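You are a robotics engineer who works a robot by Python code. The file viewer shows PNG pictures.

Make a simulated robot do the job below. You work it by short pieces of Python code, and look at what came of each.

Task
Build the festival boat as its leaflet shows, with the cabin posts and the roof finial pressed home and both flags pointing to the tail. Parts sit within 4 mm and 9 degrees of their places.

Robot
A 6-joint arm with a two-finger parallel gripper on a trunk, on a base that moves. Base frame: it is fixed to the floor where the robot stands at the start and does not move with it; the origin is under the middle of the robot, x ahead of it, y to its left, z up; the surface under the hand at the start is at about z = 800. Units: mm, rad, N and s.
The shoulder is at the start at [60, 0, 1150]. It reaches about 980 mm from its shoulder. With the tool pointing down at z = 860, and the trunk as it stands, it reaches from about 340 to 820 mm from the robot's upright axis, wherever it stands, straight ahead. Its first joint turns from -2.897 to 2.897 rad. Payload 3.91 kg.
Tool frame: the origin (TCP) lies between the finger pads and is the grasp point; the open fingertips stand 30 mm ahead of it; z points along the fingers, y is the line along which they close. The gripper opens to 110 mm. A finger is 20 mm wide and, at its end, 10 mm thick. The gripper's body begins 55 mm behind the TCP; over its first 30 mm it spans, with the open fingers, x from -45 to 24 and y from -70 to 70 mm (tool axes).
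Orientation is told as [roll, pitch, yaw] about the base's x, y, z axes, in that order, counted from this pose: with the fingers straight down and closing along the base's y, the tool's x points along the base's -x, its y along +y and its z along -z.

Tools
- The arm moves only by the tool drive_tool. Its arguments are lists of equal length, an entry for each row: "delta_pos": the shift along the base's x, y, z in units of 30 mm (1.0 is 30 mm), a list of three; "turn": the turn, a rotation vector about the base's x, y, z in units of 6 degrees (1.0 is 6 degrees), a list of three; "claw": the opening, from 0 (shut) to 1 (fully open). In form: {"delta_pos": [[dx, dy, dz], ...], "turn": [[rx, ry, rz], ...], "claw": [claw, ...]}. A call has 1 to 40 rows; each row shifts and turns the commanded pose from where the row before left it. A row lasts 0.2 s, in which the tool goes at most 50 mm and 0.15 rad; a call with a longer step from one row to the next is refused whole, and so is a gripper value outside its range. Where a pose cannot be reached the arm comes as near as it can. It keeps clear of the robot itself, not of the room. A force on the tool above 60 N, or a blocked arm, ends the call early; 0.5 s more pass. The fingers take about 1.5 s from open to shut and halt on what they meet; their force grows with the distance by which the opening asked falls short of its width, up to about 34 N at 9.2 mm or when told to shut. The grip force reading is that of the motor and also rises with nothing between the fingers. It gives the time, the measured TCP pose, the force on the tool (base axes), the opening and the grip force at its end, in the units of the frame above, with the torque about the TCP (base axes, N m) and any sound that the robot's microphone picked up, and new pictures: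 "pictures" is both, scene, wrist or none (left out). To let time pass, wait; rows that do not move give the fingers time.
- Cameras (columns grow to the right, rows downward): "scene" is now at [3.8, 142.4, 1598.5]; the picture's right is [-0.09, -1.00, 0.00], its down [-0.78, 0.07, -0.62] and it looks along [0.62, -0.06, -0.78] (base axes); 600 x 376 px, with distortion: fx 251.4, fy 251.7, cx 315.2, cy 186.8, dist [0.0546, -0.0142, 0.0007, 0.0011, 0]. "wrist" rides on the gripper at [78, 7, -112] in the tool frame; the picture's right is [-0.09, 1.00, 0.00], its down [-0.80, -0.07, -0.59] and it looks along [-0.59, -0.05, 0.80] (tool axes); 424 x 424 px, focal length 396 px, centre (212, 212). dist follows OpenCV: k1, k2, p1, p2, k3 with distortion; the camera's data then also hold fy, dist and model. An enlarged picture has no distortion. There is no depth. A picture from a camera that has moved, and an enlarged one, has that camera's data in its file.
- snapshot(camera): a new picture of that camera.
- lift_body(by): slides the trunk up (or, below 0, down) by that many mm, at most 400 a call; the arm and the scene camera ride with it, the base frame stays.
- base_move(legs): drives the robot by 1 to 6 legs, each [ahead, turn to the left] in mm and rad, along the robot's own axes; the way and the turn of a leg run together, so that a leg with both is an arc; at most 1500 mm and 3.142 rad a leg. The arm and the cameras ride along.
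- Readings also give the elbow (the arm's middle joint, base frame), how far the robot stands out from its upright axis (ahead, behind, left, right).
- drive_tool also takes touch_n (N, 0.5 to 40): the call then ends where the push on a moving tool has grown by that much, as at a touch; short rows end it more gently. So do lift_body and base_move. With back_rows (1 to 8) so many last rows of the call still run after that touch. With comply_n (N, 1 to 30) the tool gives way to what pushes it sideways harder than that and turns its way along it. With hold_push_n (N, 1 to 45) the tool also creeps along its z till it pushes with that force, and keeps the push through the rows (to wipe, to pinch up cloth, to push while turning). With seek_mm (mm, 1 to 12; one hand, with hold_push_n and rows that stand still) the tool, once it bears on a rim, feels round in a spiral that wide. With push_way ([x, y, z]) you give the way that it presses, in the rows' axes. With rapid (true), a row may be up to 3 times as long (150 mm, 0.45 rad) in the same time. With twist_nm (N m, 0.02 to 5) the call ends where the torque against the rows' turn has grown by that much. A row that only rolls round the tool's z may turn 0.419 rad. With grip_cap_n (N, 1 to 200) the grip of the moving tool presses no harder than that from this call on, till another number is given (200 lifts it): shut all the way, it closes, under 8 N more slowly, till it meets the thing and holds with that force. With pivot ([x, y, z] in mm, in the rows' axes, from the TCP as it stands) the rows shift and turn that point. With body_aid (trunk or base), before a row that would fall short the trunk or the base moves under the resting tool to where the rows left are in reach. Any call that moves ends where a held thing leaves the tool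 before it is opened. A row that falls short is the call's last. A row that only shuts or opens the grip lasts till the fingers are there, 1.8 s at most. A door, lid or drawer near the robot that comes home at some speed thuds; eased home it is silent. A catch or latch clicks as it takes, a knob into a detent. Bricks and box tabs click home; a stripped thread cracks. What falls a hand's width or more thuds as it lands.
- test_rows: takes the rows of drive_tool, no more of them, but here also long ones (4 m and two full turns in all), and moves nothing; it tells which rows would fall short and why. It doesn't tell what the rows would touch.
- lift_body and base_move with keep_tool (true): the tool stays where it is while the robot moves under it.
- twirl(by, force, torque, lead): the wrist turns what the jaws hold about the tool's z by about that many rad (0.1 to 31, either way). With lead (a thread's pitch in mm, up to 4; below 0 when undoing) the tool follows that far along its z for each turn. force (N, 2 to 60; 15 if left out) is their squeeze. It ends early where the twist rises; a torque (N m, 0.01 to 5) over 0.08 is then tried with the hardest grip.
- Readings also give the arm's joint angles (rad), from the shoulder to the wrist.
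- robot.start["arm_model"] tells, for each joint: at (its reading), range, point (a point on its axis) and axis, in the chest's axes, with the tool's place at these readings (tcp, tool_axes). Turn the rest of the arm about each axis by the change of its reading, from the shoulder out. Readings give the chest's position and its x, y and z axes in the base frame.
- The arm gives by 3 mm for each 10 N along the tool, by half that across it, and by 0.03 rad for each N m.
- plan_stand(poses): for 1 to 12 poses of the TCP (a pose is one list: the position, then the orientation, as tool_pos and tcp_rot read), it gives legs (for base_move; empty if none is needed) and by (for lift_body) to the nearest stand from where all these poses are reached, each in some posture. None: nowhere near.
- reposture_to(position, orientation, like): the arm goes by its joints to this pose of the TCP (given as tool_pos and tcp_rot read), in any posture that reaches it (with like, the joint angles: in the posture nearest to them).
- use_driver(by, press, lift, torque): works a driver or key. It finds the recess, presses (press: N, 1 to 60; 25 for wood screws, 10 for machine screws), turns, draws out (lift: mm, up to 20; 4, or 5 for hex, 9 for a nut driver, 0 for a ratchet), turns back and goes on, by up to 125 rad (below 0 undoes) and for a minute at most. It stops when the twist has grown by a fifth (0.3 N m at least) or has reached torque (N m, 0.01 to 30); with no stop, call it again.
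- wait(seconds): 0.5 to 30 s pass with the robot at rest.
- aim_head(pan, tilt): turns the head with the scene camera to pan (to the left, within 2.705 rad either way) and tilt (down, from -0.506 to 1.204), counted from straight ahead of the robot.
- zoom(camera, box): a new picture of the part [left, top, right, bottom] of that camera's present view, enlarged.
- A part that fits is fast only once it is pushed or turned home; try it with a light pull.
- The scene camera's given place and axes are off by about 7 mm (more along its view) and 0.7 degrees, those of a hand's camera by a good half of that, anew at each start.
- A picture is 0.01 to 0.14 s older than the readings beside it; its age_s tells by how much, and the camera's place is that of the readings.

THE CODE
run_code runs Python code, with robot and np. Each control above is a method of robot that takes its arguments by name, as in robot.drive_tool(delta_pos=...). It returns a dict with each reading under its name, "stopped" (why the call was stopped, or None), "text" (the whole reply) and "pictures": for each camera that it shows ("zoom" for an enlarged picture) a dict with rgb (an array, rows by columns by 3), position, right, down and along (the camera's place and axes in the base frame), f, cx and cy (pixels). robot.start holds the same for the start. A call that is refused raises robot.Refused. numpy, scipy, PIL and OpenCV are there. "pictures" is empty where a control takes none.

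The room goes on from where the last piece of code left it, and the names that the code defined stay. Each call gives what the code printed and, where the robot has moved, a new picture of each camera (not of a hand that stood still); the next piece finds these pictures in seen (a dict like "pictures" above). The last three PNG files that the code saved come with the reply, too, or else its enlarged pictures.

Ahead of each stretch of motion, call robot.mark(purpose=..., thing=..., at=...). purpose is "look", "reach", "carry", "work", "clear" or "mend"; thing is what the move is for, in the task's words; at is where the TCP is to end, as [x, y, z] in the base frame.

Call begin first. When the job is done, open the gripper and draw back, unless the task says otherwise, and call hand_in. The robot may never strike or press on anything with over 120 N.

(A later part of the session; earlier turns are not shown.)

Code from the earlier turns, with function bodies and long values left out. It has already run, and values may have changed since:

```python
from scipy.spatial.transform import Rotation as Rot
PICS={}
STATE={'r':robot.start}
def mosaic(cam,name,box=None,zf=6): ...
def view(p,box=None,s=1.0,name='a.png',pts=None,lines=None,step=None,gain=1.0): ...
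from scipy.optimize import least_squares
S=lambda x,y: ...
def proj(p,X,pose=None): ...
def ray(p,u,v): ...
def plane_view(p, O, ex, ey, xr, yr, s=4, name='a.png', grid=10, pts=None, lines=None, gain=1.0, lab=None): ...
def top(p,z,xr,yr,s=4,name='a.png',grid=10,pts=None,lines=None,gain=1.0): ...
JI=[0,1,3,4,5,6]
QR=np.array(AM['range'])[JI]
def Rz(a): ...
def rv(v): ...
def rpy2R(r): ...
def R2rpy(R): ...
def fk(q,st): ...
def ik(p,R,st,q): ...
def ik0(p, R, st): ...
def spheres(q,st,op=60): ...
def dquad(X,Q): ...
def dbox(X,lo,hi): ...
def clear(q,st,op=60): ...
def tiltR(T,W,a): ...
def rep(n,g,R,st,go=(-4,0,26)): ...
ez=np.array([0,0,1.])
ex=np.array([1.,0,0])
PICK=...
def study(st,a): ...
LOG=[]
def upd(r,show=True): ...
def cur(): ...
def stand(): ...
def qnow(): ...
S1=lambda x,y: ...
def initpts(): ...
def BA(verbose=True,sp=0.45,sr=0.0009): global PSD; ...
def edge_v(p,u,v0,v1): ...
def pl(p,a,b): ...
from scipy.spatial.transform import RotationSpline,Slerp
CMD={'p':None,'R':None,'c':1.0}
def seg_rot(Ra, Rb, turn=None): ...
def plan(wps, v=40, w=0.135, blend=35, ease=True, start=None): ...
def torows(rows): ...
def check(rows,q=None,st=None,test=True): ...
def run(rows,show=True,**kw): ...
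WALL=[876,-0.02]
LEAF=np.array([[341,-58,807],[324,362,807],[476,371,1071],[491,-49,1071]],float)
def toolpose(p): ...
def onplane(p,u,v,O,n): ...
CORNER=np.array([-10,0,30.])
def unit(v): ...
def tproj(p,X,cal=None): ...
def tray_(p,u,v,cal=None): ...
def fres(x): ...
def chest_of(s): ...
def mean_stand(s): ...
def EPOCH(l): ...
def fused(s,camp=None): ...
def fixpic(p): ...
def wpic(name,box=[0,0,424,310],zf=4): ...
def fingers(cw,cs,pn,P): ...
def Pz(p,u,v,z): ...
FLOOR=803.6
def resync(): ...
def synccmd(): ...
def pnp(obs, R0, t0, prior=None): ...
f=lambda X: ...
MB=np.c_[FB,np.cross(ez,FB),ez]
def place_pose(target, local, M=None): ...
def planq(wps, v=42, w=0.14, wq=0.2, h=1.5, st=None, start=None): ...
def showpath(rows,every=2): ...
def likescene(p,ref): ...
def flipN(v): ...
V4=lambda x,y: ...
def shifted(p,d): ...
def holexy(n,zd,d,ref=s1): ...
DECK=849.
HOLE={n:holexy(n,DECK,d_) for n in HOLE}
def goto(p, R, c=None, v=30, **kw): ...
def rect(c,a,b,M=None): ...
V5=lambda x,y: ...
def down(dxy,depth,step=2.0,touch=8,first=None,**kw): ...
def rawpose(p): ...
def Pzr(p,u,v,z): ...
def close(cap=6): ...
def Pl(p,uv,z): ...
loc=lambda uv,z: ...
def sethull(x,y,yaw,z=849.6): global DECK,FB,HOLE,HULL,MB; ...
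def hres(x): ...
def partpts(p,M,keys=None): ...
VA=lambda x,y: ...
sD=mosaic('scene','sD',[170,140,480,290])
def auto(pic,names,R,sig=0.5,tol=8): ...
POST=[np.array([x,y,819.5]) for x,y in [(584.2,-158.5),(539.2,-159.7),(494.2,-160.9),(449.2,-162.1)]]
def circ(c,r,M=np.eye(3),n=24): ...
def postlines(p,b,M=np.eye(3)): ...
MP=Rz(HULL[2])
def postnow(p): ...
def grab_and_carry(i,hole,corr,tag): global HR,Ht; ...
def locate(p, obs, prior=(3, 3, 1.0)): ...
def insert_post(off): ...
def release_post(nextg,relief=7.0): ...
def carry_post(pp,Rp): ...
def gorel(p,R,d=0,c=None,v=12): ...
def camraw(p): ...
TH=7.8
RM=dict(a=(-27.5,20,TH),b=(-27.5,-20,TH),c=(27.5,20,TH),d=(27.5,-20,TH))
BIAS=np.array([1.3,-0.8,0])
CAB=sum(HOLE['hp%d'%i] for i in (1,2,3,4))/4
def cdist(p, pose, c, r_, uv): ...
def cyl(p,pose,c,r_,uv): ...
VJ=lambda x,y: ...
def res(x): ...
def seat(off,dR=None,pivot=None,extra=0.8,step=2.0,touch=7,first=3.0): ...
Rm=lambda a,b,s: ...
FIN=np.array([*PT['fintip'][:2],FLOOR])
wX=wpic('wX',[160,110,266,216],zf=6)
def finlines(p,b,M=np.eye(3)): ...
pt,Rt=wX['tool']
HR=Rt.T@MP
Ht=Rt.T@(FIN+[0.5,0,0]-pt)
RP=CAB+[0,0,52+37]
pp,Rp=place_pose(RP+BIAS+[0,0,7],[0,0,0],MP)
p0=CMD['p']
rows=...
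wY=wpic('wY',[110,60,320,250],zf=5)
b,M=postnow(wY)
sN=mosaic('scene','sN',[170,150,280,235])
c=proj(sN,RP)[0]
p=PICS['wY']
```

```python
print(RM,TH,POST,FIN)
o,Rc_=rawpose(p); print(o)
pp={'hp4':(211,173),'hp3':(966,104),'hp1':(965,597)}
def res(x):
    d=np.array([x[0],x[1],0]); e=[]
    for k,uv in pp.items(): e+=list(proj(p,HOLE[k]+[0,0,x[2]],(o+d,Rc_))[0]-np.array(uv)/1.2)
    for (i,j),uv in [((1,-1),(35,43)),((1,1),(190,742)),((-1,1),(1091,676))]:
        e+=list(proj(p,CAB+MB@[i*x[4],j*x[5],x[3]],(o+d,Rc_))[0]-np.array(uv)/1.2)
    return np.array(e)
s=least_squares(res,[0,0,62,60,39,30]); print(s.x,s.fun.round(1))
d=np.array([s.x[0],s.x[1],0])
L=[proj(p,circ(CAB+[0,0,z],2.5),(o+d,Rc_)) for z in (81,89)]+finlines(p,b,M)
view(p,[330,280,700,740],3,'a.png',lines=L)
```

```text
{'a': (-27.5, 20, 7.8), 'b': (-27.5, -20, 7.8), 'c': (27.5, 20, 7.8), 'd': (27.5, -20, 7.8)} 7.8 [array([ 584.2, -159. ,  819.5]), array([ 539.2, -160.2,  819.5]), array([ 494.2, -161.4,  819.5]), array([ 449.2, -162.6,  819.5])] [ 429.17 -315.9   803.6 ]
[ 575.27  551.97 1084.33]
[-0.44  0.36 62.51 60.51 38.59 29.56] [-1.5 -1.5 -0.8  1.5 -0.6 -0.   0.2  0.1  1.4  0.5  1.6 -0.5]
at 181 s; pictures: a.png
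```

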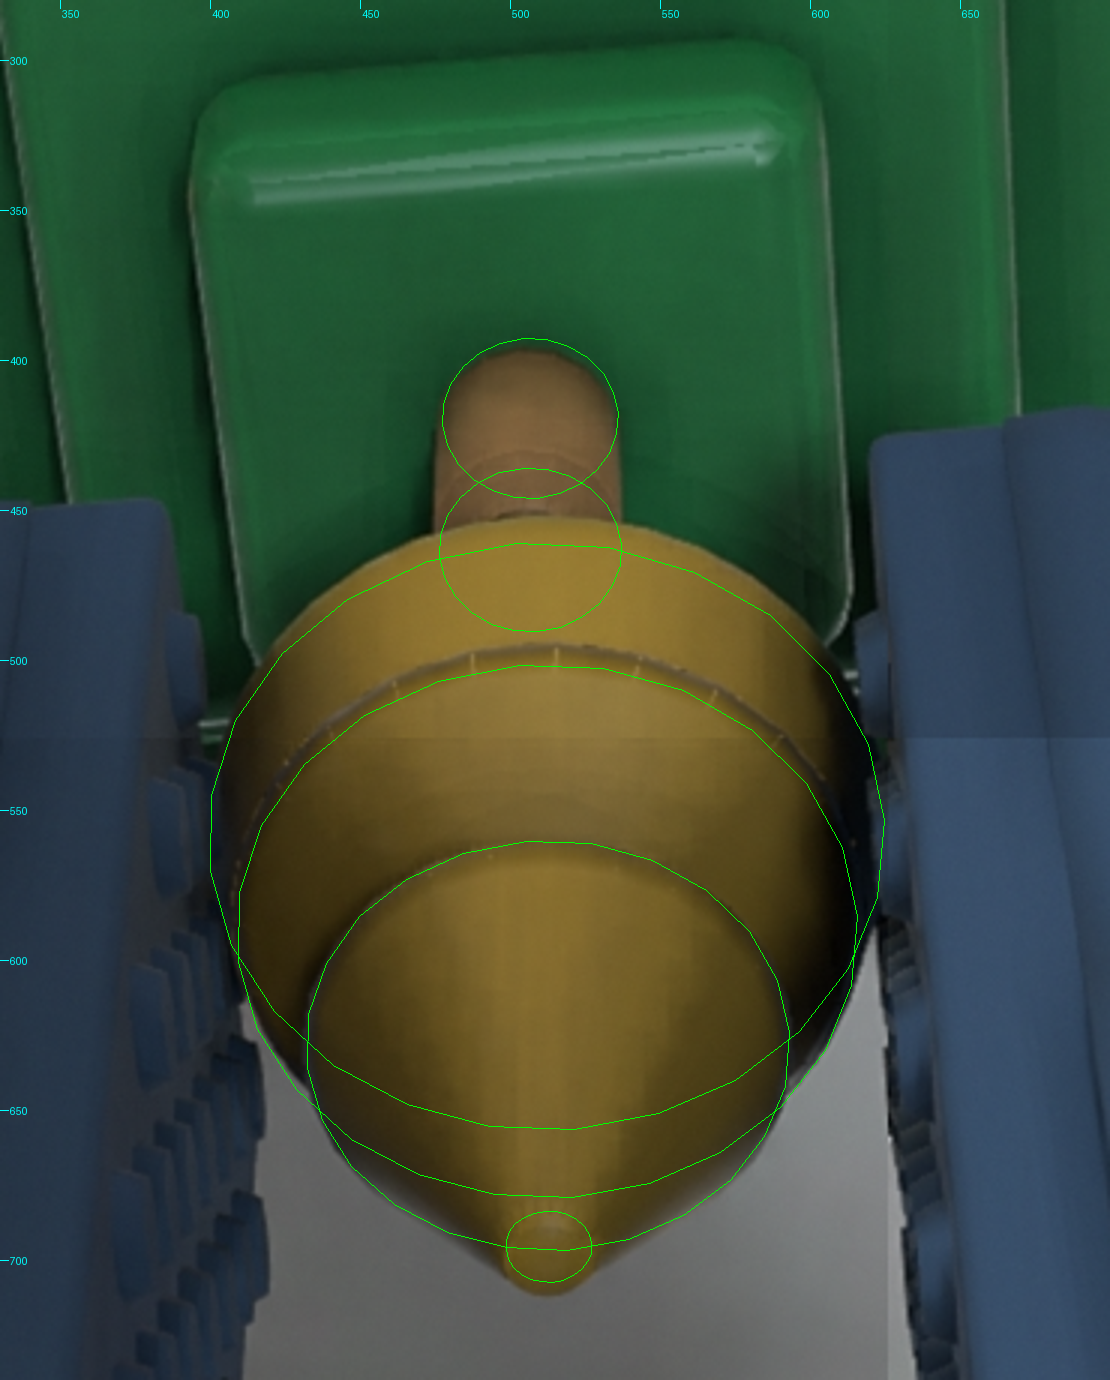

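```python
off=np.array([-1.5,-0.35,-7.1])
robot.mark(purpose='work',thing='roof finial',at=[652.1,546.1,963.5])
depth=-off[2]+8
p_=CMD['p'].copy();R_=CMD['R']
zs=list(np.linspace(3.0,depth,int(np.ceil((depth-3.0)/2.2))+1))+list(depth+np.arange(1,8)*1.0)
rows=[(p_+[off[0],off[1],-z],R_,0.0) for z in zs]
p0=fused(STATE['r'])[0]; r=run(rows,touch_n=22); print('moved',fused(r)[0]-p0,'expected',-depth)
wZ=wpic('wZ',[60,40,360,290],5); view(wZ,None,1.0,'a.png')
```

```text
t=184.2 stop: None | p [650.8 544.7 962.9] rpy [-0.003, -0.001, 0.011] F [-0.2, -0.9, 11.9] M [-0.06, 0.05, -0.01] open 16.4 gf 31.3
    joints allow a turn about the tool's z of: [2.094, -3.665] / heard: snap
   err p [ 0.11 -0.62  6.39] rot mrad [-1.85 -3.05 -2.91] q [-0.76  1.01  1.22 -0.    0.91  0.77]
moved [ -1.34  -1.19 -16.3 ] expected -15.1
at 184 s; pictures: scene, wrist, a.png
```

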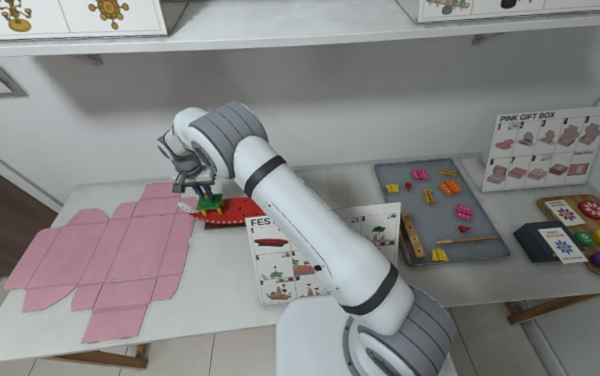

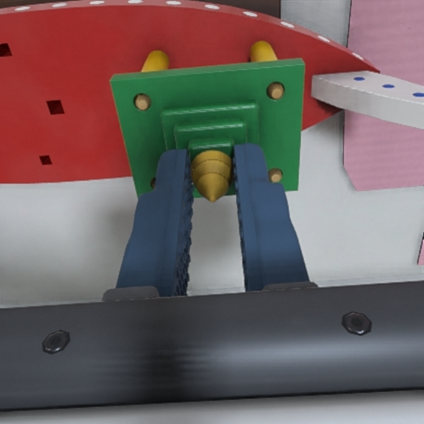

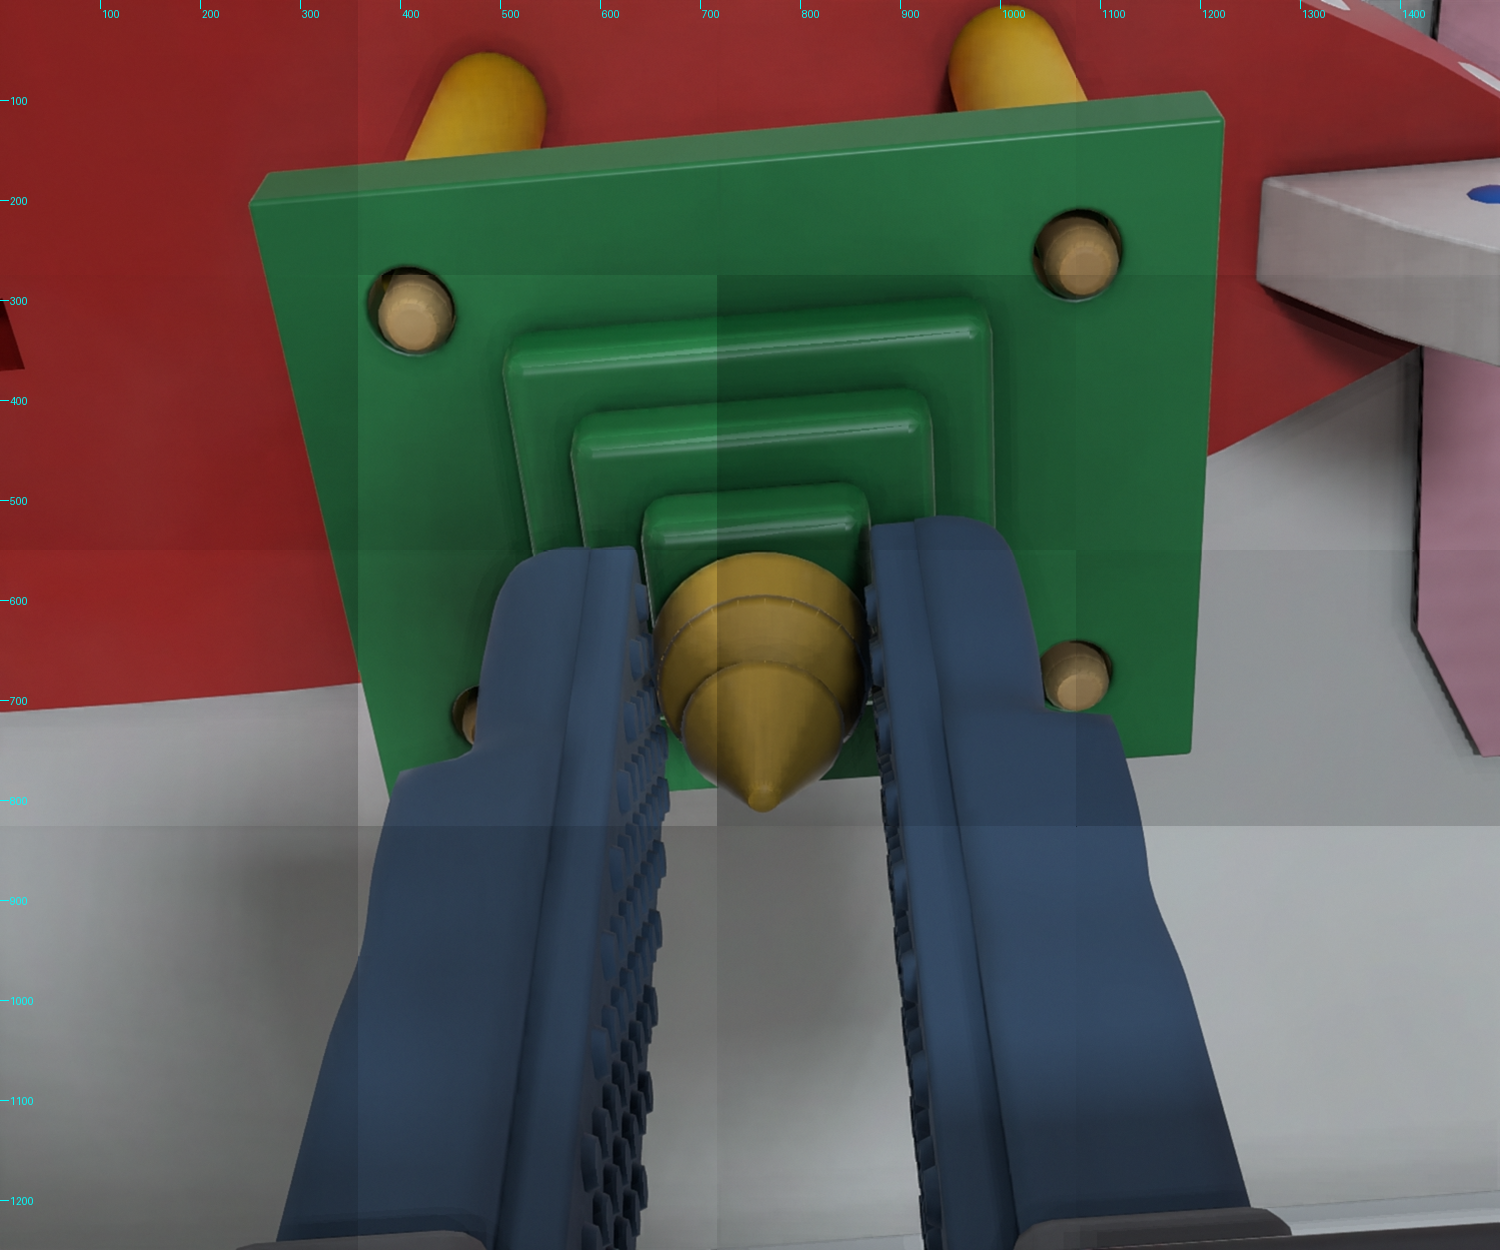

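```python
for k,v in PICS.items(): print(k,v['rgb'].shape,v.get('cam'),np.round(v['position']),end=' | ')
print(PICK)
top(PICS['sL'],808,(400,850),(-480,-90),4,'a.png',grid=20,gain=1.3)
```

```text
s0 (1081, 2086, 3) scene [   4.  142. 1598.] | w0 (1160, 1696, 3) wrist [ 304. -114. 1260.] | s0f (1123, 1770, 3) scene [   4.  142. 1598.] | s0a (890, 836, 3) scene [   4.  142. 1598.] | s0b (633, 1198, 3) scene [   4.  142. 1598.] | s1 (1259, 2374, 3) scene [  91.  142. 1632.] | s1f (1123, 1770, 3) scene [  91.  142. 1632.] | w1 (1240, 1696, 3) wrist [ 391. -114. 1295.] | w2 (1240, 1696, 3) wrist [ 509. -297. 1105.] | s2 (1051, 1320, 3) scene [  91.  142. 1632.] | s2a (390, 600, 3) scene [  91.  142. 1632.] | w3 (1240, 1696, 3) wrist [ 510. -295.  984.] | w4 (1000, 920, 3) wrist [ 509. -294.  958.] | w5 (1000, 920, 3) wrist [ 509. -295.  960.] | s3 (377, 600, 3) scene [  91.  142. 1632.] | w6 (1240, 1696, 3) wrist [ 795.  306. 1010.] | s4 (751, 956, 3) scene [  91.  142. 1632.] | w7 (1120, 1320, 3) wrist [803. 306. 978.] | s5 (451, 837, 3) scene [  91.  142. 1632.] | w8 (1120, 1080, 3) wrist [804. 307. 951.] | s6 (451, 837, 3) scene [  91.  142. 1632.] | w9 (1240, 1696, 3) wrist [ 698. -128.  986.] | wA (1080, 920, 3) wrist [ 701. -129.  958.] | wB (1080, 920, 3) wrist [ 701. -130.  958.] | s7 (451, 837, 3) scene [  91.  142. 1632.] | L1 (749, 1180, 3) scene [ -57.  190. 1628.] | s8 (999, 1491, 3) scene [-387.  622. 1632.] | wC (660, 912, 3) wrist [  38.  319. 1305.] | s9 (720, 1316, 3) scene [ 133.  619. 1632.] | wD (1250, 700, 3) wrist [ 560.  318. 1305.] | wE (1240, 1160, 3) wrist [799. 667. 954.] | sA (390, 719, 3) scene [ 133.  619. 1632.] | wF (1240, 1160, 3) wrist [798. 665. 927.] | sB (390, 719, 3) scene [ 133.  619. 1632.] | sC (390, 838, 3) scene [ 133.  619. 1632.]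 | sD (901, 1851, 3) scene [ 113.  213. 1632.] | wG (1240, 1696, 3) wrist [ 407.  -69. 1280.] | wH (1240, 1696, 3) wrist [ 506. -151.  980.] | wI (680, 680, 3) wrist [ 506. -152.  980.] | wJ (1000, 680, 3) wrist [ 507. -151. 1028.] | wK (1000, 840, 3) wrist [ 591.  581. 1034.] | sE (421, 659, 3) scene [ 113.  213. 1632.] | wL (680, 424, 3) wrist [ 593.  580. 1010.] | sF (421, 659, 3) scene [ 113.  213. 1632.] | wM (680, 424, 3) wrist [ 594.  580. 1008.] | sG (421, 659, 3) scene [ 113.  213. 1632.] | wN (840, 680, 3) wrist [ 461. -155.  978.] | sH (421, 778, 3) scene [ 113.  213. 1632.] | wP2 (1000, 1160, 3) wrist [ 594.  525. 1032.] | sP2 (421, 659, 3) scene [ 113.  213. 1632.] | wO (1240, 1696, 3) wrist [ 415. -154.  980.] | wP3 (1000, 1160, 3) wrist [ 552.  581. 1032.] | sP3 (421, 659, 3) scene [ 113.  213. 1632.] | wQ (1240, 1696, 3) wrist [ 371. -154.  980.] | wP4 (1000, 1160, 3) wrist [ 554.  527. 1033.] | sP4 (421, 659, 3) scene [ 113.  213. 1632.] | wR (1240, 1696, 3) wrist [ 718. -202.  957.] | sI (421, 778, 3) scene [ 113.  213. 1632.] | wS (1000, 1080, 3) wrist [ 719. -203.  938.] | wT (1080, 1440, 3) wrist [ 645.  449. 1052.] | sJ (421, 659, 3) scene [ 113.  213. 1632.] | wU (1080, 1440, 3) wrist [ 644.  451. 1035.] | sK (421, 659, 3) scene [ 113.  213. 1632.] | sL (718, 659, 3) scene [ 113.  213. 1632.] | wV (1240, 1696, 3) wrist [ 350. -307.  965.] | sM (421, 778, 3) scene [ 113.  213. 1632.] | wW (635, 635, 3) wrist [ 351. -309.  949.] | wX (635, 635, 3) wrist [ 352. -309.  948.] | wY (950, 1050, 3) wrist [ 575.  553. 1090.] | sN (510, 659, 3) scene [ 113.  213. 1632.] | wZ (1250, 1500, 3) wrist [ 573.  552. 1074.] | {'rail1': ((678, -275, 808), (0.12, 0.99, 0)), 'rail2': ((785, -405, 808), (-0.96, 0.27, 0)), 'mast1': ((486, -360, 808), (0.03, -1, 0)), 'mast2':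 ((470, -122, 808), (-1, -0.03, 0)), 'orange': ((710, -392, 815), (-0.96, -0.28, 0)), 'mag_far': ((790, -286, 815), (-1, 0, 0)), 'mag_near': ((590, -390, 815), (-0.5, -0.86, 0)), 'y_far': ((728, -151, 815), (-1, 0, 0)), 'y_near': ((440, -231, 815), (0.99, -0.13, 0)), 'flag1': ((528, -349, 815), (0.96, 0.28, 0)), 'flag2': ((748, -221, 815), (-0.3, -0.95, 0))}
at 184 s; pictures: a.png
```

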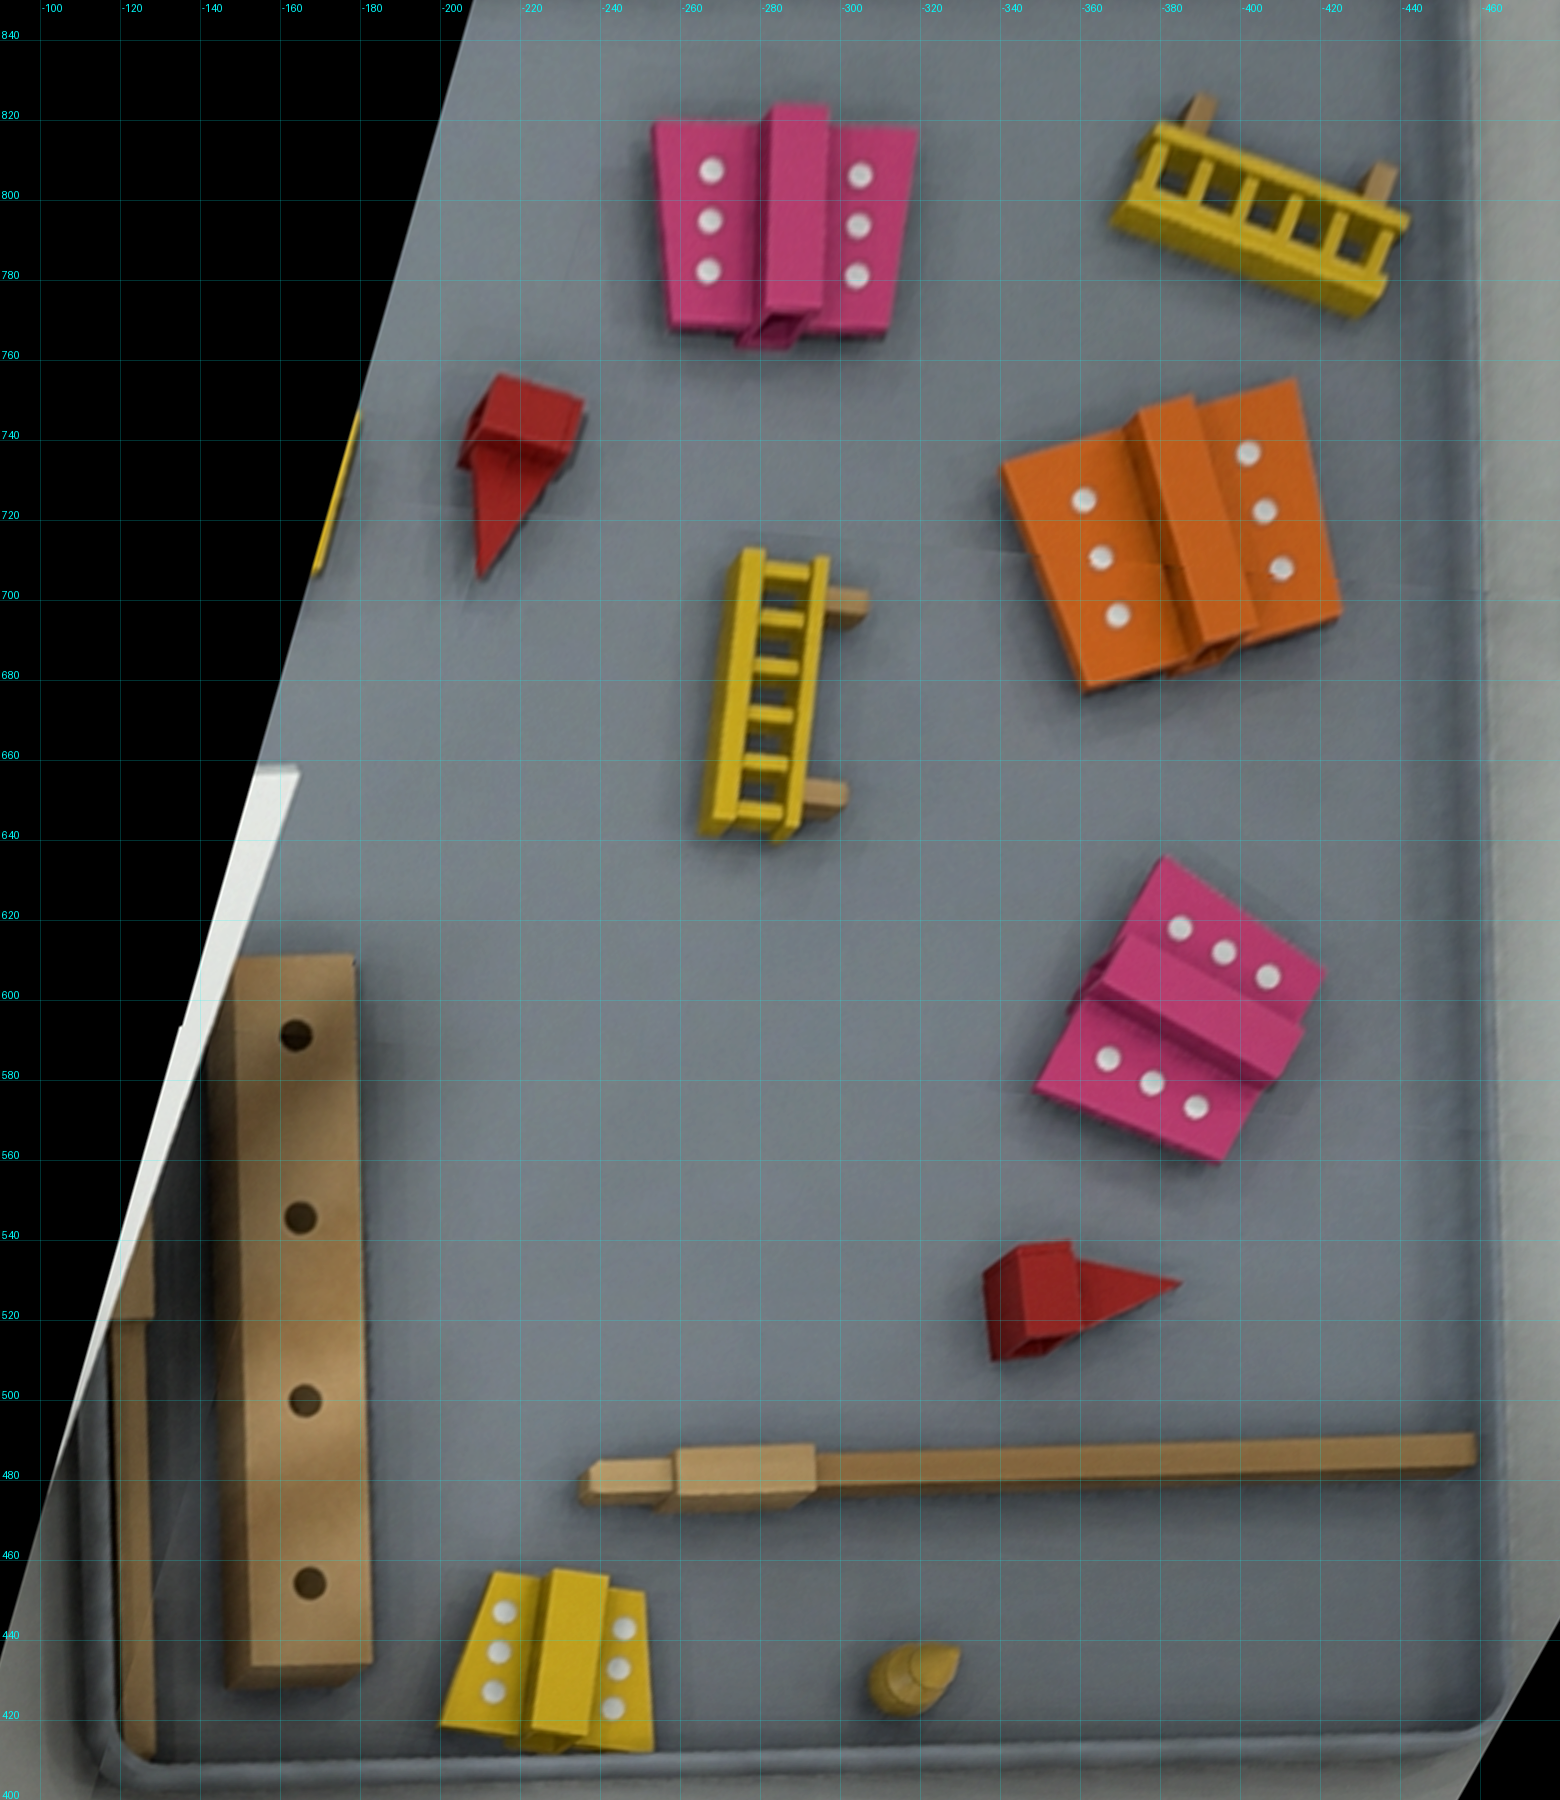

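```python
st=stand(); print(st,QR)
for a in (50,55,60):
    print('a',a)
    for n in ('rail1','rail2'): rep(n,PICK[n][0],tiltR(ez,PICK[n][1],a),st)
    for n,g in dict(railN=(619,415,868),railF=(685,415,868)).items():
        rep('far '+n,g,tiltR(ex,ez,a),st); rep('near '+n,g,tiltR(-ex,ez,a),st)
top(PICS['sL'],811.6,(630,720),(-320,-250),12,'a.png',grid=10,gain=1.3)
top(PICS['w2'],811.6,(630,720),(-320,-250),12,'b.png',grid=10,gain=1.3)
top(PICS['w2'],811.6,(760,840),(-450,-360),12,'c.png',grid=10,gain=1.3)
```

```text
(111.9, 70.5, np.float64(0.017200023814897505), 1183.8) [[-2.86  2.86]
 [-1.47  2.06]
 [ 0.03  2.57]
 [-2.86  2.86]
 [-2.01  2.01]
 [-3.    3.  ]]
a 50
rail1        D=598 [ 0.34  1.21  1.57 -1.45  0.86 -0.48] lim 0.85 {}
rail2        D=658 [0.78 1.29 1.3  2.17 0.45 0.59] lim 0.70 {'leaf2': 46}
far railN    D=705 [-0.5   1.27  1.05  0.33  1.46 -2.77] lim 0.24 {'wall': 51}
near railN   D=475 [-0.84  0.92  2.02 -2.05  0.58  2.86] lim 0.15 {'leaf': -10}
far railF    D=761 [-0.46  1.49  0.55  0.3   1.73 -2.71] lim 0.28 {'leaf': 42, 'wall': -15}
near railF   D=518 [-0.74  0.96  1.87 -2.01  0.51  2.69] lim 0.31 {'leaf': 19}
a 55
rail1        D=602 [ 0.31  1.24  1.55 -1.49  0.94 -0.43] lim 0.82 {}
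rail2        D=653 [0.79 1.31 1.33 2.3  0.56 0.45] lim 0.56 {'leaf2': 49}
far railN    D=689 [-0.52  1.21  1.14  0.3   1.34 -2.76] lim 0.24 {'wall': 66}
near railN   D=481 [-0.82  0.9   2.   -1.95  0.48  2.73] lim 0.27 {'leaf': -8}
far railF    D=745 [-0.47  1.39  0.74  0.27  1.57 -2.73] lim 0.27 {'wall': 0}
near railF   D=526 [-0.72  0.94  1.84 -1.85  0.41  2.52] lim 0.48 {'leaf': 33}
a 60
rail1        D=608 [ 0.29  1.28  1.53 -1.53  1.03 -0.39] lim 0.78 {}
rail2        D=651 [0.8  1.34 1.34 2.39 0.67 0.36] lim 0.48 {'leaf2': 51}
far railN    D=673 [-0.53  1.16  1.23  0.28  1.22 -2.75] lim 0.25 {}
near railN   D=489 [-0.79  0.88  1.97 -1.79  0.38  2.55] lim 0.46 {'leaf': -4}
far railF    D=729 [-0.48  1.31  0.88  0.24  1.43 -2.74] lim 0.26 {'wall': 9}
near railF   D=536 [-0.7   0.93  1.81 -1.6   0.34  2.25] lim 0.76 {'leaf': 47}
at 184 s; pictures: a.png, b.png, c.png
```

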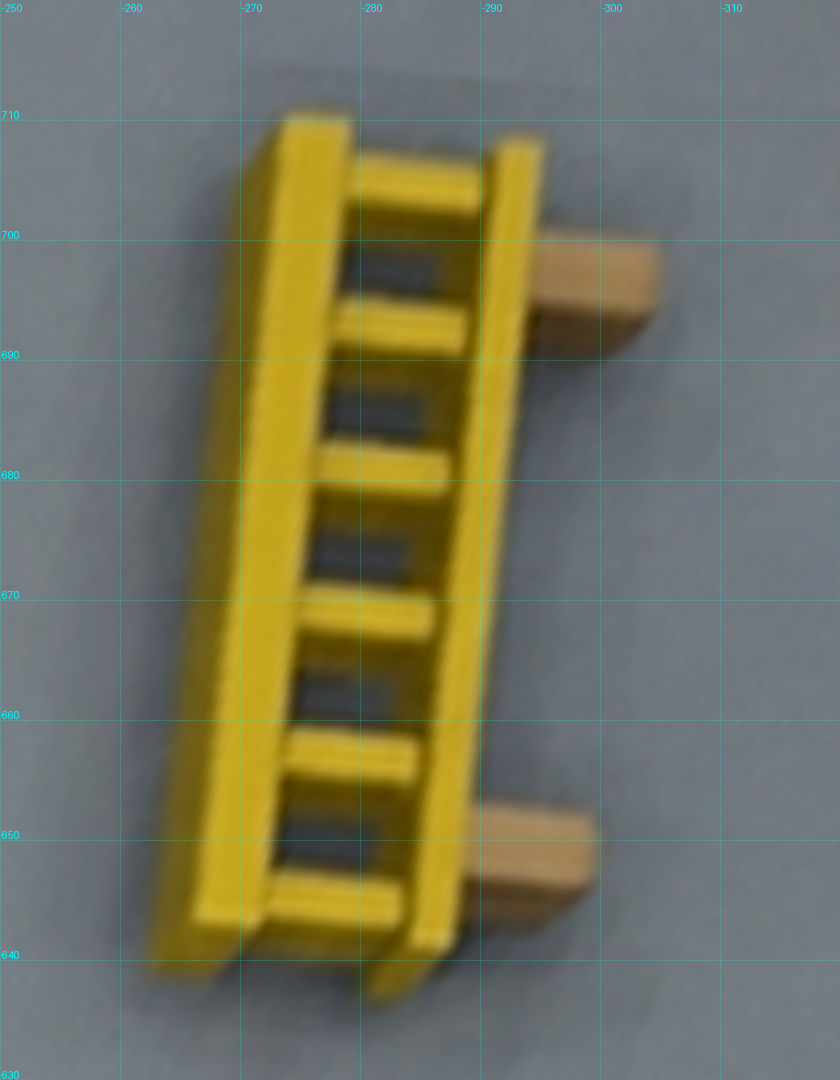

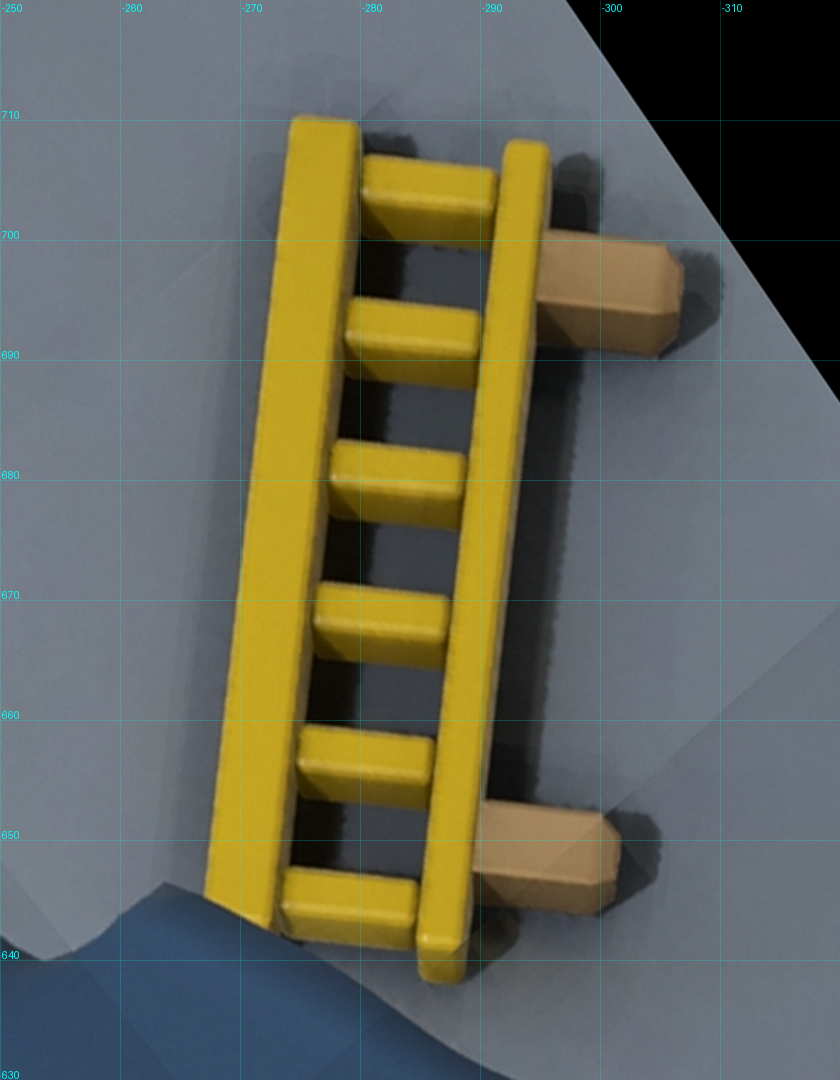

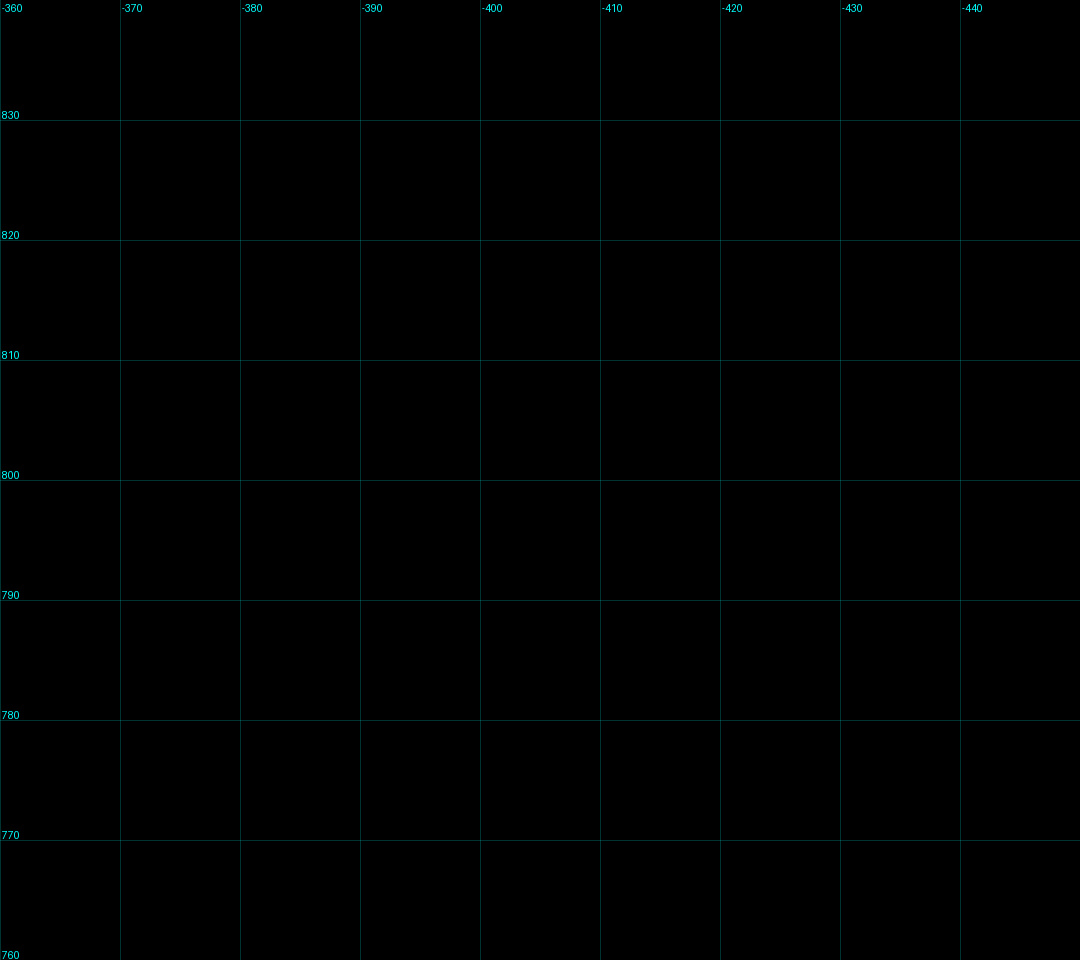

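```python
print(VA,VJ,V4,V5)
top(PICS['sL'],811.6,(755,835),(-470,-360),12,'a.png',grid=10,gain=1.3)
print([ (round(l['time_s']),np.array(l['joint angles'])[JI].round(2)[3:]) for l in LOG[::4]])
```

```text
<function <lambda> at 0x7f287bb1a3e0> <function <lambda> at 0x7f287bb25440> <function <lambda> at 0x7f287bb19580> <function <lambda> at 0x7f287bb42e80>
[(1, array([ 0.  ,  0.91, -0.36])), (10, array([1.28, 0.98, 0.18])), (23, array([ 0.14,  1.72, -2.61])), (34, array([-0.68,  1.42, -0.47])), (41, array([-0.3,  1.2, -1.3])), (59, array([-0.3 ,  1.2 , -1.31])), (81, array([-0.  ,  0.87, -0.46])), (89, array([-0.  ,  0.3 , -0.51])), (98, array([0.  , 0.93, 0.78])), (108, array([ 0.01,  0.21, -0.58])), (122, array([-0.01,  0.13, -0.63])), (134, array([-0.  ,  0.84,  0.82])), (149, array([0.  , 0.73, 0.77])), (158, array([ 0.12,  0.65, -0.76])), (166, array([ 0.14,  0.74, -0.93])), (175, array([-0.01,  0.23, -0.99]))]
at 184 s; pictures: a.png
```

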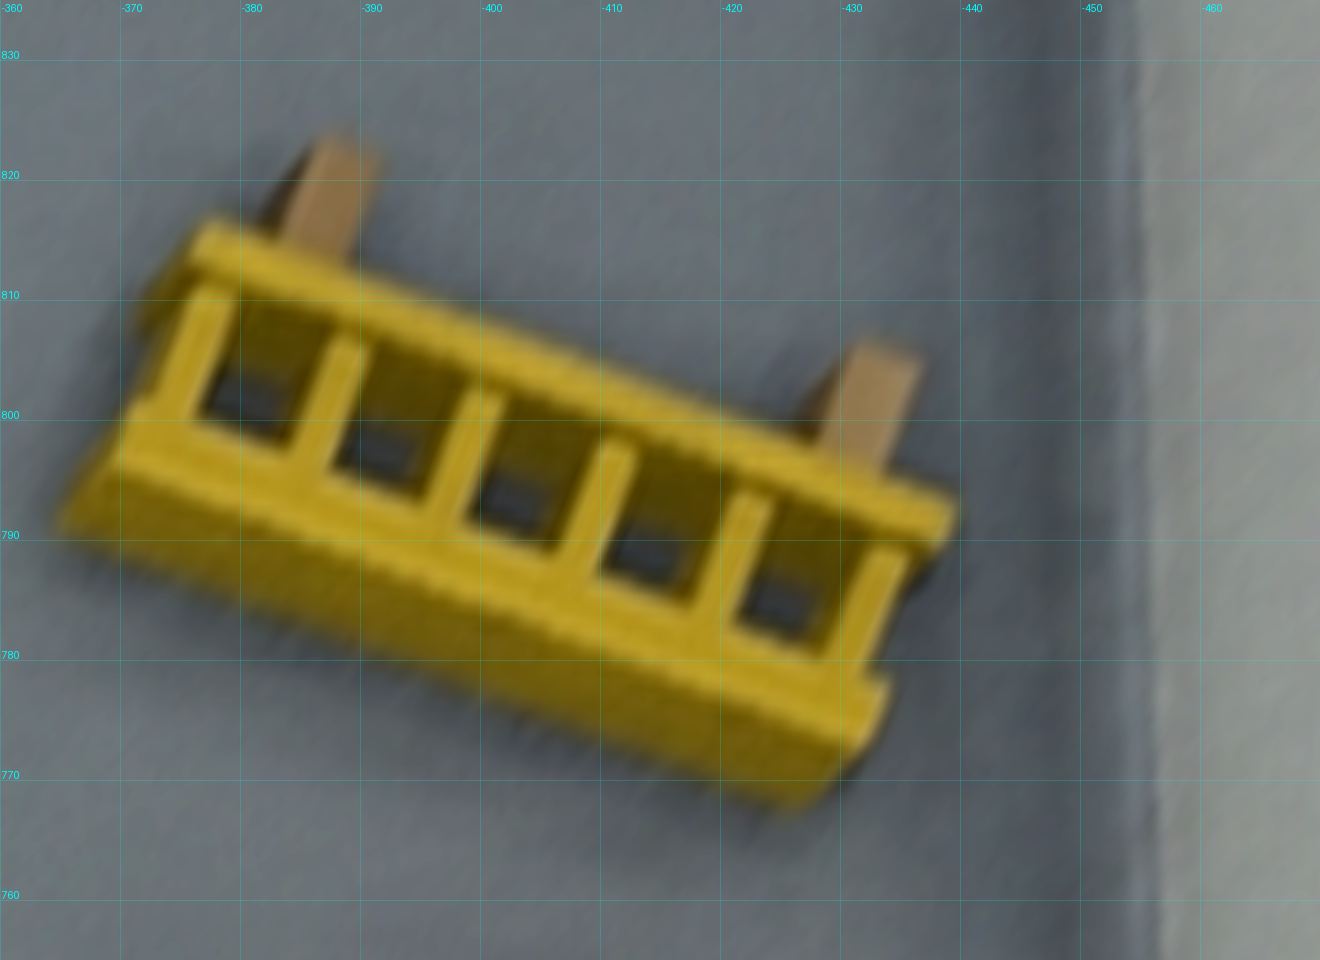

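```python
U2=unit(np.array([-0.934,0.357,0])); Rg=tiltR(ez,U2,55)
tb=np.array([787.3,-401.7,FLOOR+1.0])   # where the fingertip corner is to stand
pg=tb-Rg@CORNER+U2*(-1.0)
print(pg,Rg)
pnow=CMD['p'].copy(); Rn=CMD['R']
rel=[(pnow+[0,0,3.2],Rn,0.0),(pnow+[0,0,6.4],Rn,0.0),(pnow+[0,0,6.4],Rn,0.32),(pnow+[0,0,6.4],Rn,0.32)]
s0=(rel[-1][0],Rn,0.32,qnow())
rows=planq([('l',rel[-1][0]+[0,0,45],Rn,0.36),('j',[690,300,1030],rv([0,0,-0.3])@Rn,0.5),('j',pg+[0,0,110]-Rg[:,2]*20,Rg,0.68),('l',pg+[0,0,27],Rg,0.68)],start=s0)
check(rows); showpath(rows)
```

```text
[ 770.64 -395.33  830.  ] [[ 0.54 -0.36  0.77]
 [-0.2  -0.93 -0.29]
 [ 0.82  0.   -0.57]]
rows 35 end q [0.76 1.23 1.41 2.48 0.52 0.37] lim 0.38 dq 0.11 err 0.0 minbend 0.49 {'wall': -9, 'shelf': 17, 'leaf2': 57}
  test: every row is in reach
[651. 545. 977.] [-0. -0. -1.] [-1.   -0.01  0.  ] 0.33
[ 668.  501. 1013.] [-0. -0. -1.] [-1.    0.04  0.  ] 0.39
[ 688.  422. 1020.] [-0. -0. -1.] [-0.99  0.14  0.  ] 0.43
[ 693.  340. 1027.] [-0. -0. -1.] [-0.97  0.23  0.  ] 0.48
[ 699.  288. 1024.] [-0.02  0.07 -1.  ] [-0.92  0.39  0.05] 0.51
[ 720.  262. 1014.] [-0.02  0.21 -0.98] [-0.8   0.58  0.15] 0.52
[ 745.  232. 1007.] [ 0.03  0.34 -0.94] [-0.64  0.73  0.24] 0.54
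[ 773.  194. 1003.] [ 0.12  0.43 -0.89] [-0.44  0.83  0.34] 0.55
[ 801.  147. 1000.] [ 0.24  0.49 -0.84] [-0.23  0.87  0.44] 0.57
[826.  91. 997.] [ 0.38  0.49 -0.78] [-0.02  0.85  0.53] 0.59
[844.  25. 994.] [ 0.52  0.45 -0.73] [0.18 0.77 0.61] 0.6
[854. -48. 991.] [ 0.64  0.36 -0.68] [0.35 0.65 0.68] 0.62
[ 853. -127.  985.] [ 0.73  0.24 -0.64] [0.48 0.48 0.73] 0.63
[ 839. -208.  978.] [ 0.79  0.09 -0.6 ] [0.56 0.28 0.78] 0.65
[ 813. -285.  968.] [ 0.81 -0.07 -0.58] [0.59 0.08 0.8 ] 0.66
[ 775. -358.  957.] [ 0.79 -0.23 -0.57] [ 0.56 -0.12  0.82] 0.67
[ 762. -392.  907.] [ 0.77 -0.29 -0.57] [ 0.54 -0.2   0.82] 0.68
[ 771. -395.  857.] [ 0.77 -0.29 -0.57] [ 0.54 -0.2   0.82] 0.68
at 184 s; pictures: scene, wrist
```

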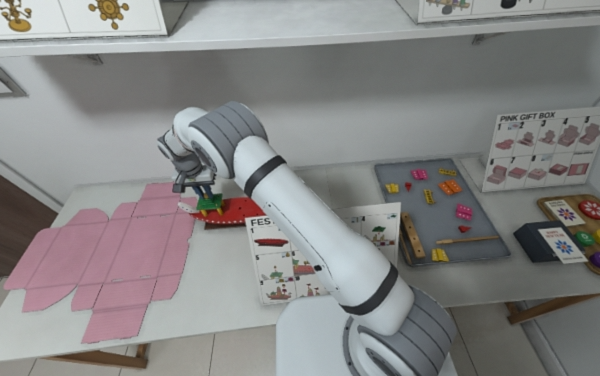

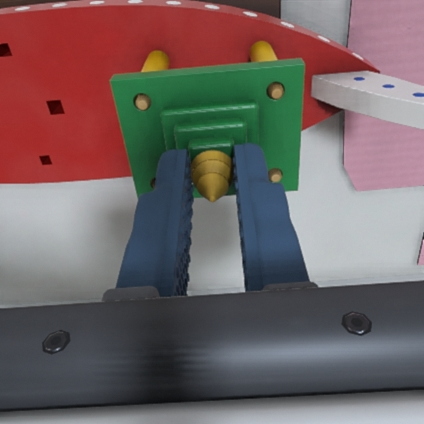

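```python
from scipy.special import comb
def bez(P,s):
    P=np.array(P,float);n=len(P)-1
    return sum(comb(n,k)*s**k*(1-s)**(n-k)*P[k] for k in range(n+1))
def ik3(p,q,st):
    q=q.copy()
    for _ in range(30):
        pt,R,pts,axs=fk(q,st); e=p-pt
        if np.linalg.norm(e)<0.01: break
        J=np.array([np.cross(axs[i],pt-pts[i]) for i in range(3)]).T
        d=np.linalg.solve(J.T@J+25*np.eye(3),J.T@e); q[:3]+=np.clip(d,-0.2,0.2)
    return q
def planh(wps,v=44,w=0.14,wq=0.22,h=1.5,st=None,start=None):
    # ('l',p,R,c): straight; ('b',[controls...,p],R,c): Bezier with plain turn; ('h',[controls...,p],R,c[,(s0,s1)[,qmid]]): Bezier, wrist joints run evenly
    st=st or stand(); p0,R0_,c0=start[:3] if start else (CMD['p'],CMD['R'],CMD['c'])
    q=ik(p0,R0_,st,start[3] if start else qnow())[0]; P=[np.array(p0,float)];Rs=[R0_];C=[c0];t=[0.];Qs=[q]
    for wp in wps:
        kind,p1,R1,c1=wp[:4]
        R1=Rs[-1] if R1 is None else R1; c1=C[-1] if c1 is None else c1; pa,Ra,ca,qa=P[-1],Rs[-1],C[-1],Qs[-1]
        ctl=[pa]+([np.array(p1,float)] if kind=='l' else [np.array(x,float) for x in p1]); s0,s1=wp[4] if len(wp)>4 and wp[4] else (0,1)
        if kind=='h':
            qb,D=ik0(ctl[-1],R1,st); assert qb is not None,('out of reach',D)
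            qc=[qa[3:]]+([np.array(x,float) for x in wp[5]] if len(wp)>5 else [])+[qb[3:]]
        else: f=Slerp([0,1],Rot.from_matrix([Ra,R1]))
        for s in np.linspace(0,1,61 if kind!='l' else 21)[1:]:
            p=bez(ctl,s); u=float(np.clip((s-s0)/(s1-s0),0,1))
            if kind=='h':
                q=Qs[-1].copy(); q[3:]=bez(qc,u); q=ik3(p,q,st); R=fk(q,st)[1]
                if s==1: R=R1
            else: R=f(u).as_matrix(); q=ik(p,R,st,Qs[-1])[0]
            vv=v if len(wp)<7 else wp[6]
            t.append(t[-1]+max(np.linalg.norm(p-P[-1])/vv,Rot.from_matrix(R@Rs[-1].T).magnitude()/w,np.abs(q-Qs[-1]).max()/wq,1e-6));P.append(p);Rs.append(R);C.append(ca+(c1-ca)*s);Qs.append(q)
    t=np.array(t);Qu=Rot.from_matrix(np.array(Rs)).as_quat()
    for i in range(1,len(Qu)):
        if Qu[i]@Qu[i-1]<0:Qu[i]*=-1
    X=np.c_[np.array(P),Qu,C];T=t[-1];n=int(np.ceil(T+h));rows=[]
    for k in range(1,n+1):
        tt=(k/n)*(T+h)+np.linspace(-h,0,15); x=np.array([np.interp(tt,t,X[:,j]).mean() for j in range(8)])
        rows.append((x[:3],Rot.from_quat(x[3:7]).as_matrix(),float(np.clip(x[7],0,1))))
    return rows
BOX={'head':([643,255,849],[662,325,926]),'cabin':([620,506,849],[682,586,932]),'finial':([641,537,930],[660,556,956]),'tail':([642,600,849],[658,690,935]),'hull':([605,280,800],[698,645,849.6]),'table':([300,-900,700],[880,1100,803.6])}
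def handpts(p,R,c):
    op=c*110;S=[]
    for y in(-1,1):
        for x in(-5,5):
            for z in(25,15,5,-5,-15): S.append((*(p+R@[x,y*(op/2+5+(25-z)*0.12),z]),5.5+(25-z)*0.1))
    return np.array(S)
def checkb(rows,held=None,q=None,st=None,skip=()):
    st=st or stand();q=qnow() if q is None else q;mc={}
    for i,(p,R,c) in enumerate(rows):
        q=ik(p,R,st,q)[0]; S=np.r_[spheres(q,st,c*110),handpts(p,R,c)]
        for k,(a,b_) in BOX.items():
            if k in skip: continue
            x=(dbox(S[:,:3],a,b_)-S[:,3]).min()
            if x<mc.get(k,(999,))[0]: mc[k]=(int(x),i)
        F=handpts(p,R,c); x=(WALL[0]+WALL[1]*F[:,1]-F[:,0]-F[:,3]).min()
        if x<mc.get('wallF',(999,))[0]: mc['wallF']=(int(x),i)
        if held is not None:
            X=p+(Ht+np.array(held,float)@HR.T)@R.T
            d={k:dbox(X,a,b_).min() for k,(a,b_) in BOX.items() if k not in skip}; d['leaf']=dquad(X,LEAF).min(); d['wall']=(WALL[0]+WALL[1]*X[:,1]-X[:,0]).min()
            for k,x in d.items():
                if x<mc.get('part-'+k,(999,))[0]: mc['part-'+k]=(int(x),i)
    print('  near:',{k:v for k,v in mc.items() if v[0]<40})
rows=planh([('l',rel[-1][0]+[0,0,35],Rn,0.36),('h',[[660,500,1030],[700,100,1020],[740,-330,1000],pg+[0,0,70]-Rg[:,2]*10],Rg,0.68),('l',pg+[0,0,27],Rg,0.68)],start=s0)
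check(rows); checkb(rows); showpath(rows)
```

```text
rows 30 end q [0.76 1.23 1.41 2.48 0.52 0.37] lim 0.38 dq 0.14 err 0.0 minbend 0.51 {'shelf': 39, 'leaf2': 57}
  test: every row is in reach
  near: {'cabin': (14, 0), 'finial': (7, 0), 'tail': (30, 0), 'table': (29, 29)}
[651. 545. 977.] [-0.  0. -1.] [-1.   -0.01  0.  ] 0.34
[ 654.  523. 1005.] [-0.08  0.1  -0.99] [-0.99  0.13  0.1 ] 0.38
[ 660.  472. 1012.] [-0.16  0.24 -0.96] [-0.92  0.32  0.23] 0.41
[ 667.  409. 1015.] [-0.18  0.36 -0.92] [-0.79  0.51  0.35] 0.43
[ 675.  341. 1016.] [-0.15  0.46 -0.87] [-0.6   0.66  0.45] 0.45
[ 682.  271. 1016.] [-0.06  0.55 -0.83] [-0.39  0.76  0.53] 0.47
[ 689.  200. 1014.] [ 0.06  0.59 -0.8 ] [-0.16  0.8   0.58] 0.49
[ 697.  126. 1011.] [ 0.2   0.6  -0.77] [0.07 0.78 0.62] 0.51
[ 705.   49. 1006.] [ 0.36  0.56 -0.75] [0.28 0.7  0.65] 0.53
[ 714.  -33. 1000.] [ 0.51  0.46 -0.73] [0.44 0.58 0.68] 0.55
[ 723. -118.  991.] [ 0.64  0.33 -0.7 ] [0.56 0.43 0.71] 0.57
[ 733. -203.  978.] [ 0.73  0.17 -0.67] [0.62 0.26 0.74] 0.6
[ 744. -288.  960.] [ 0.78 -0.01 -0.63] [0.63 0.09 0.77] 0.62
[ 756. -363.  929.] [ 0.78 -0.2  -0.59] [ 0.58 -0.09  0.81] 0.66
[ 768. -394.  872.] [ 0.77 -0.29 -0.57] [ 0.54 -0.2   0.82] 0.68
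at 184 s; pictures: scene, wrist
```

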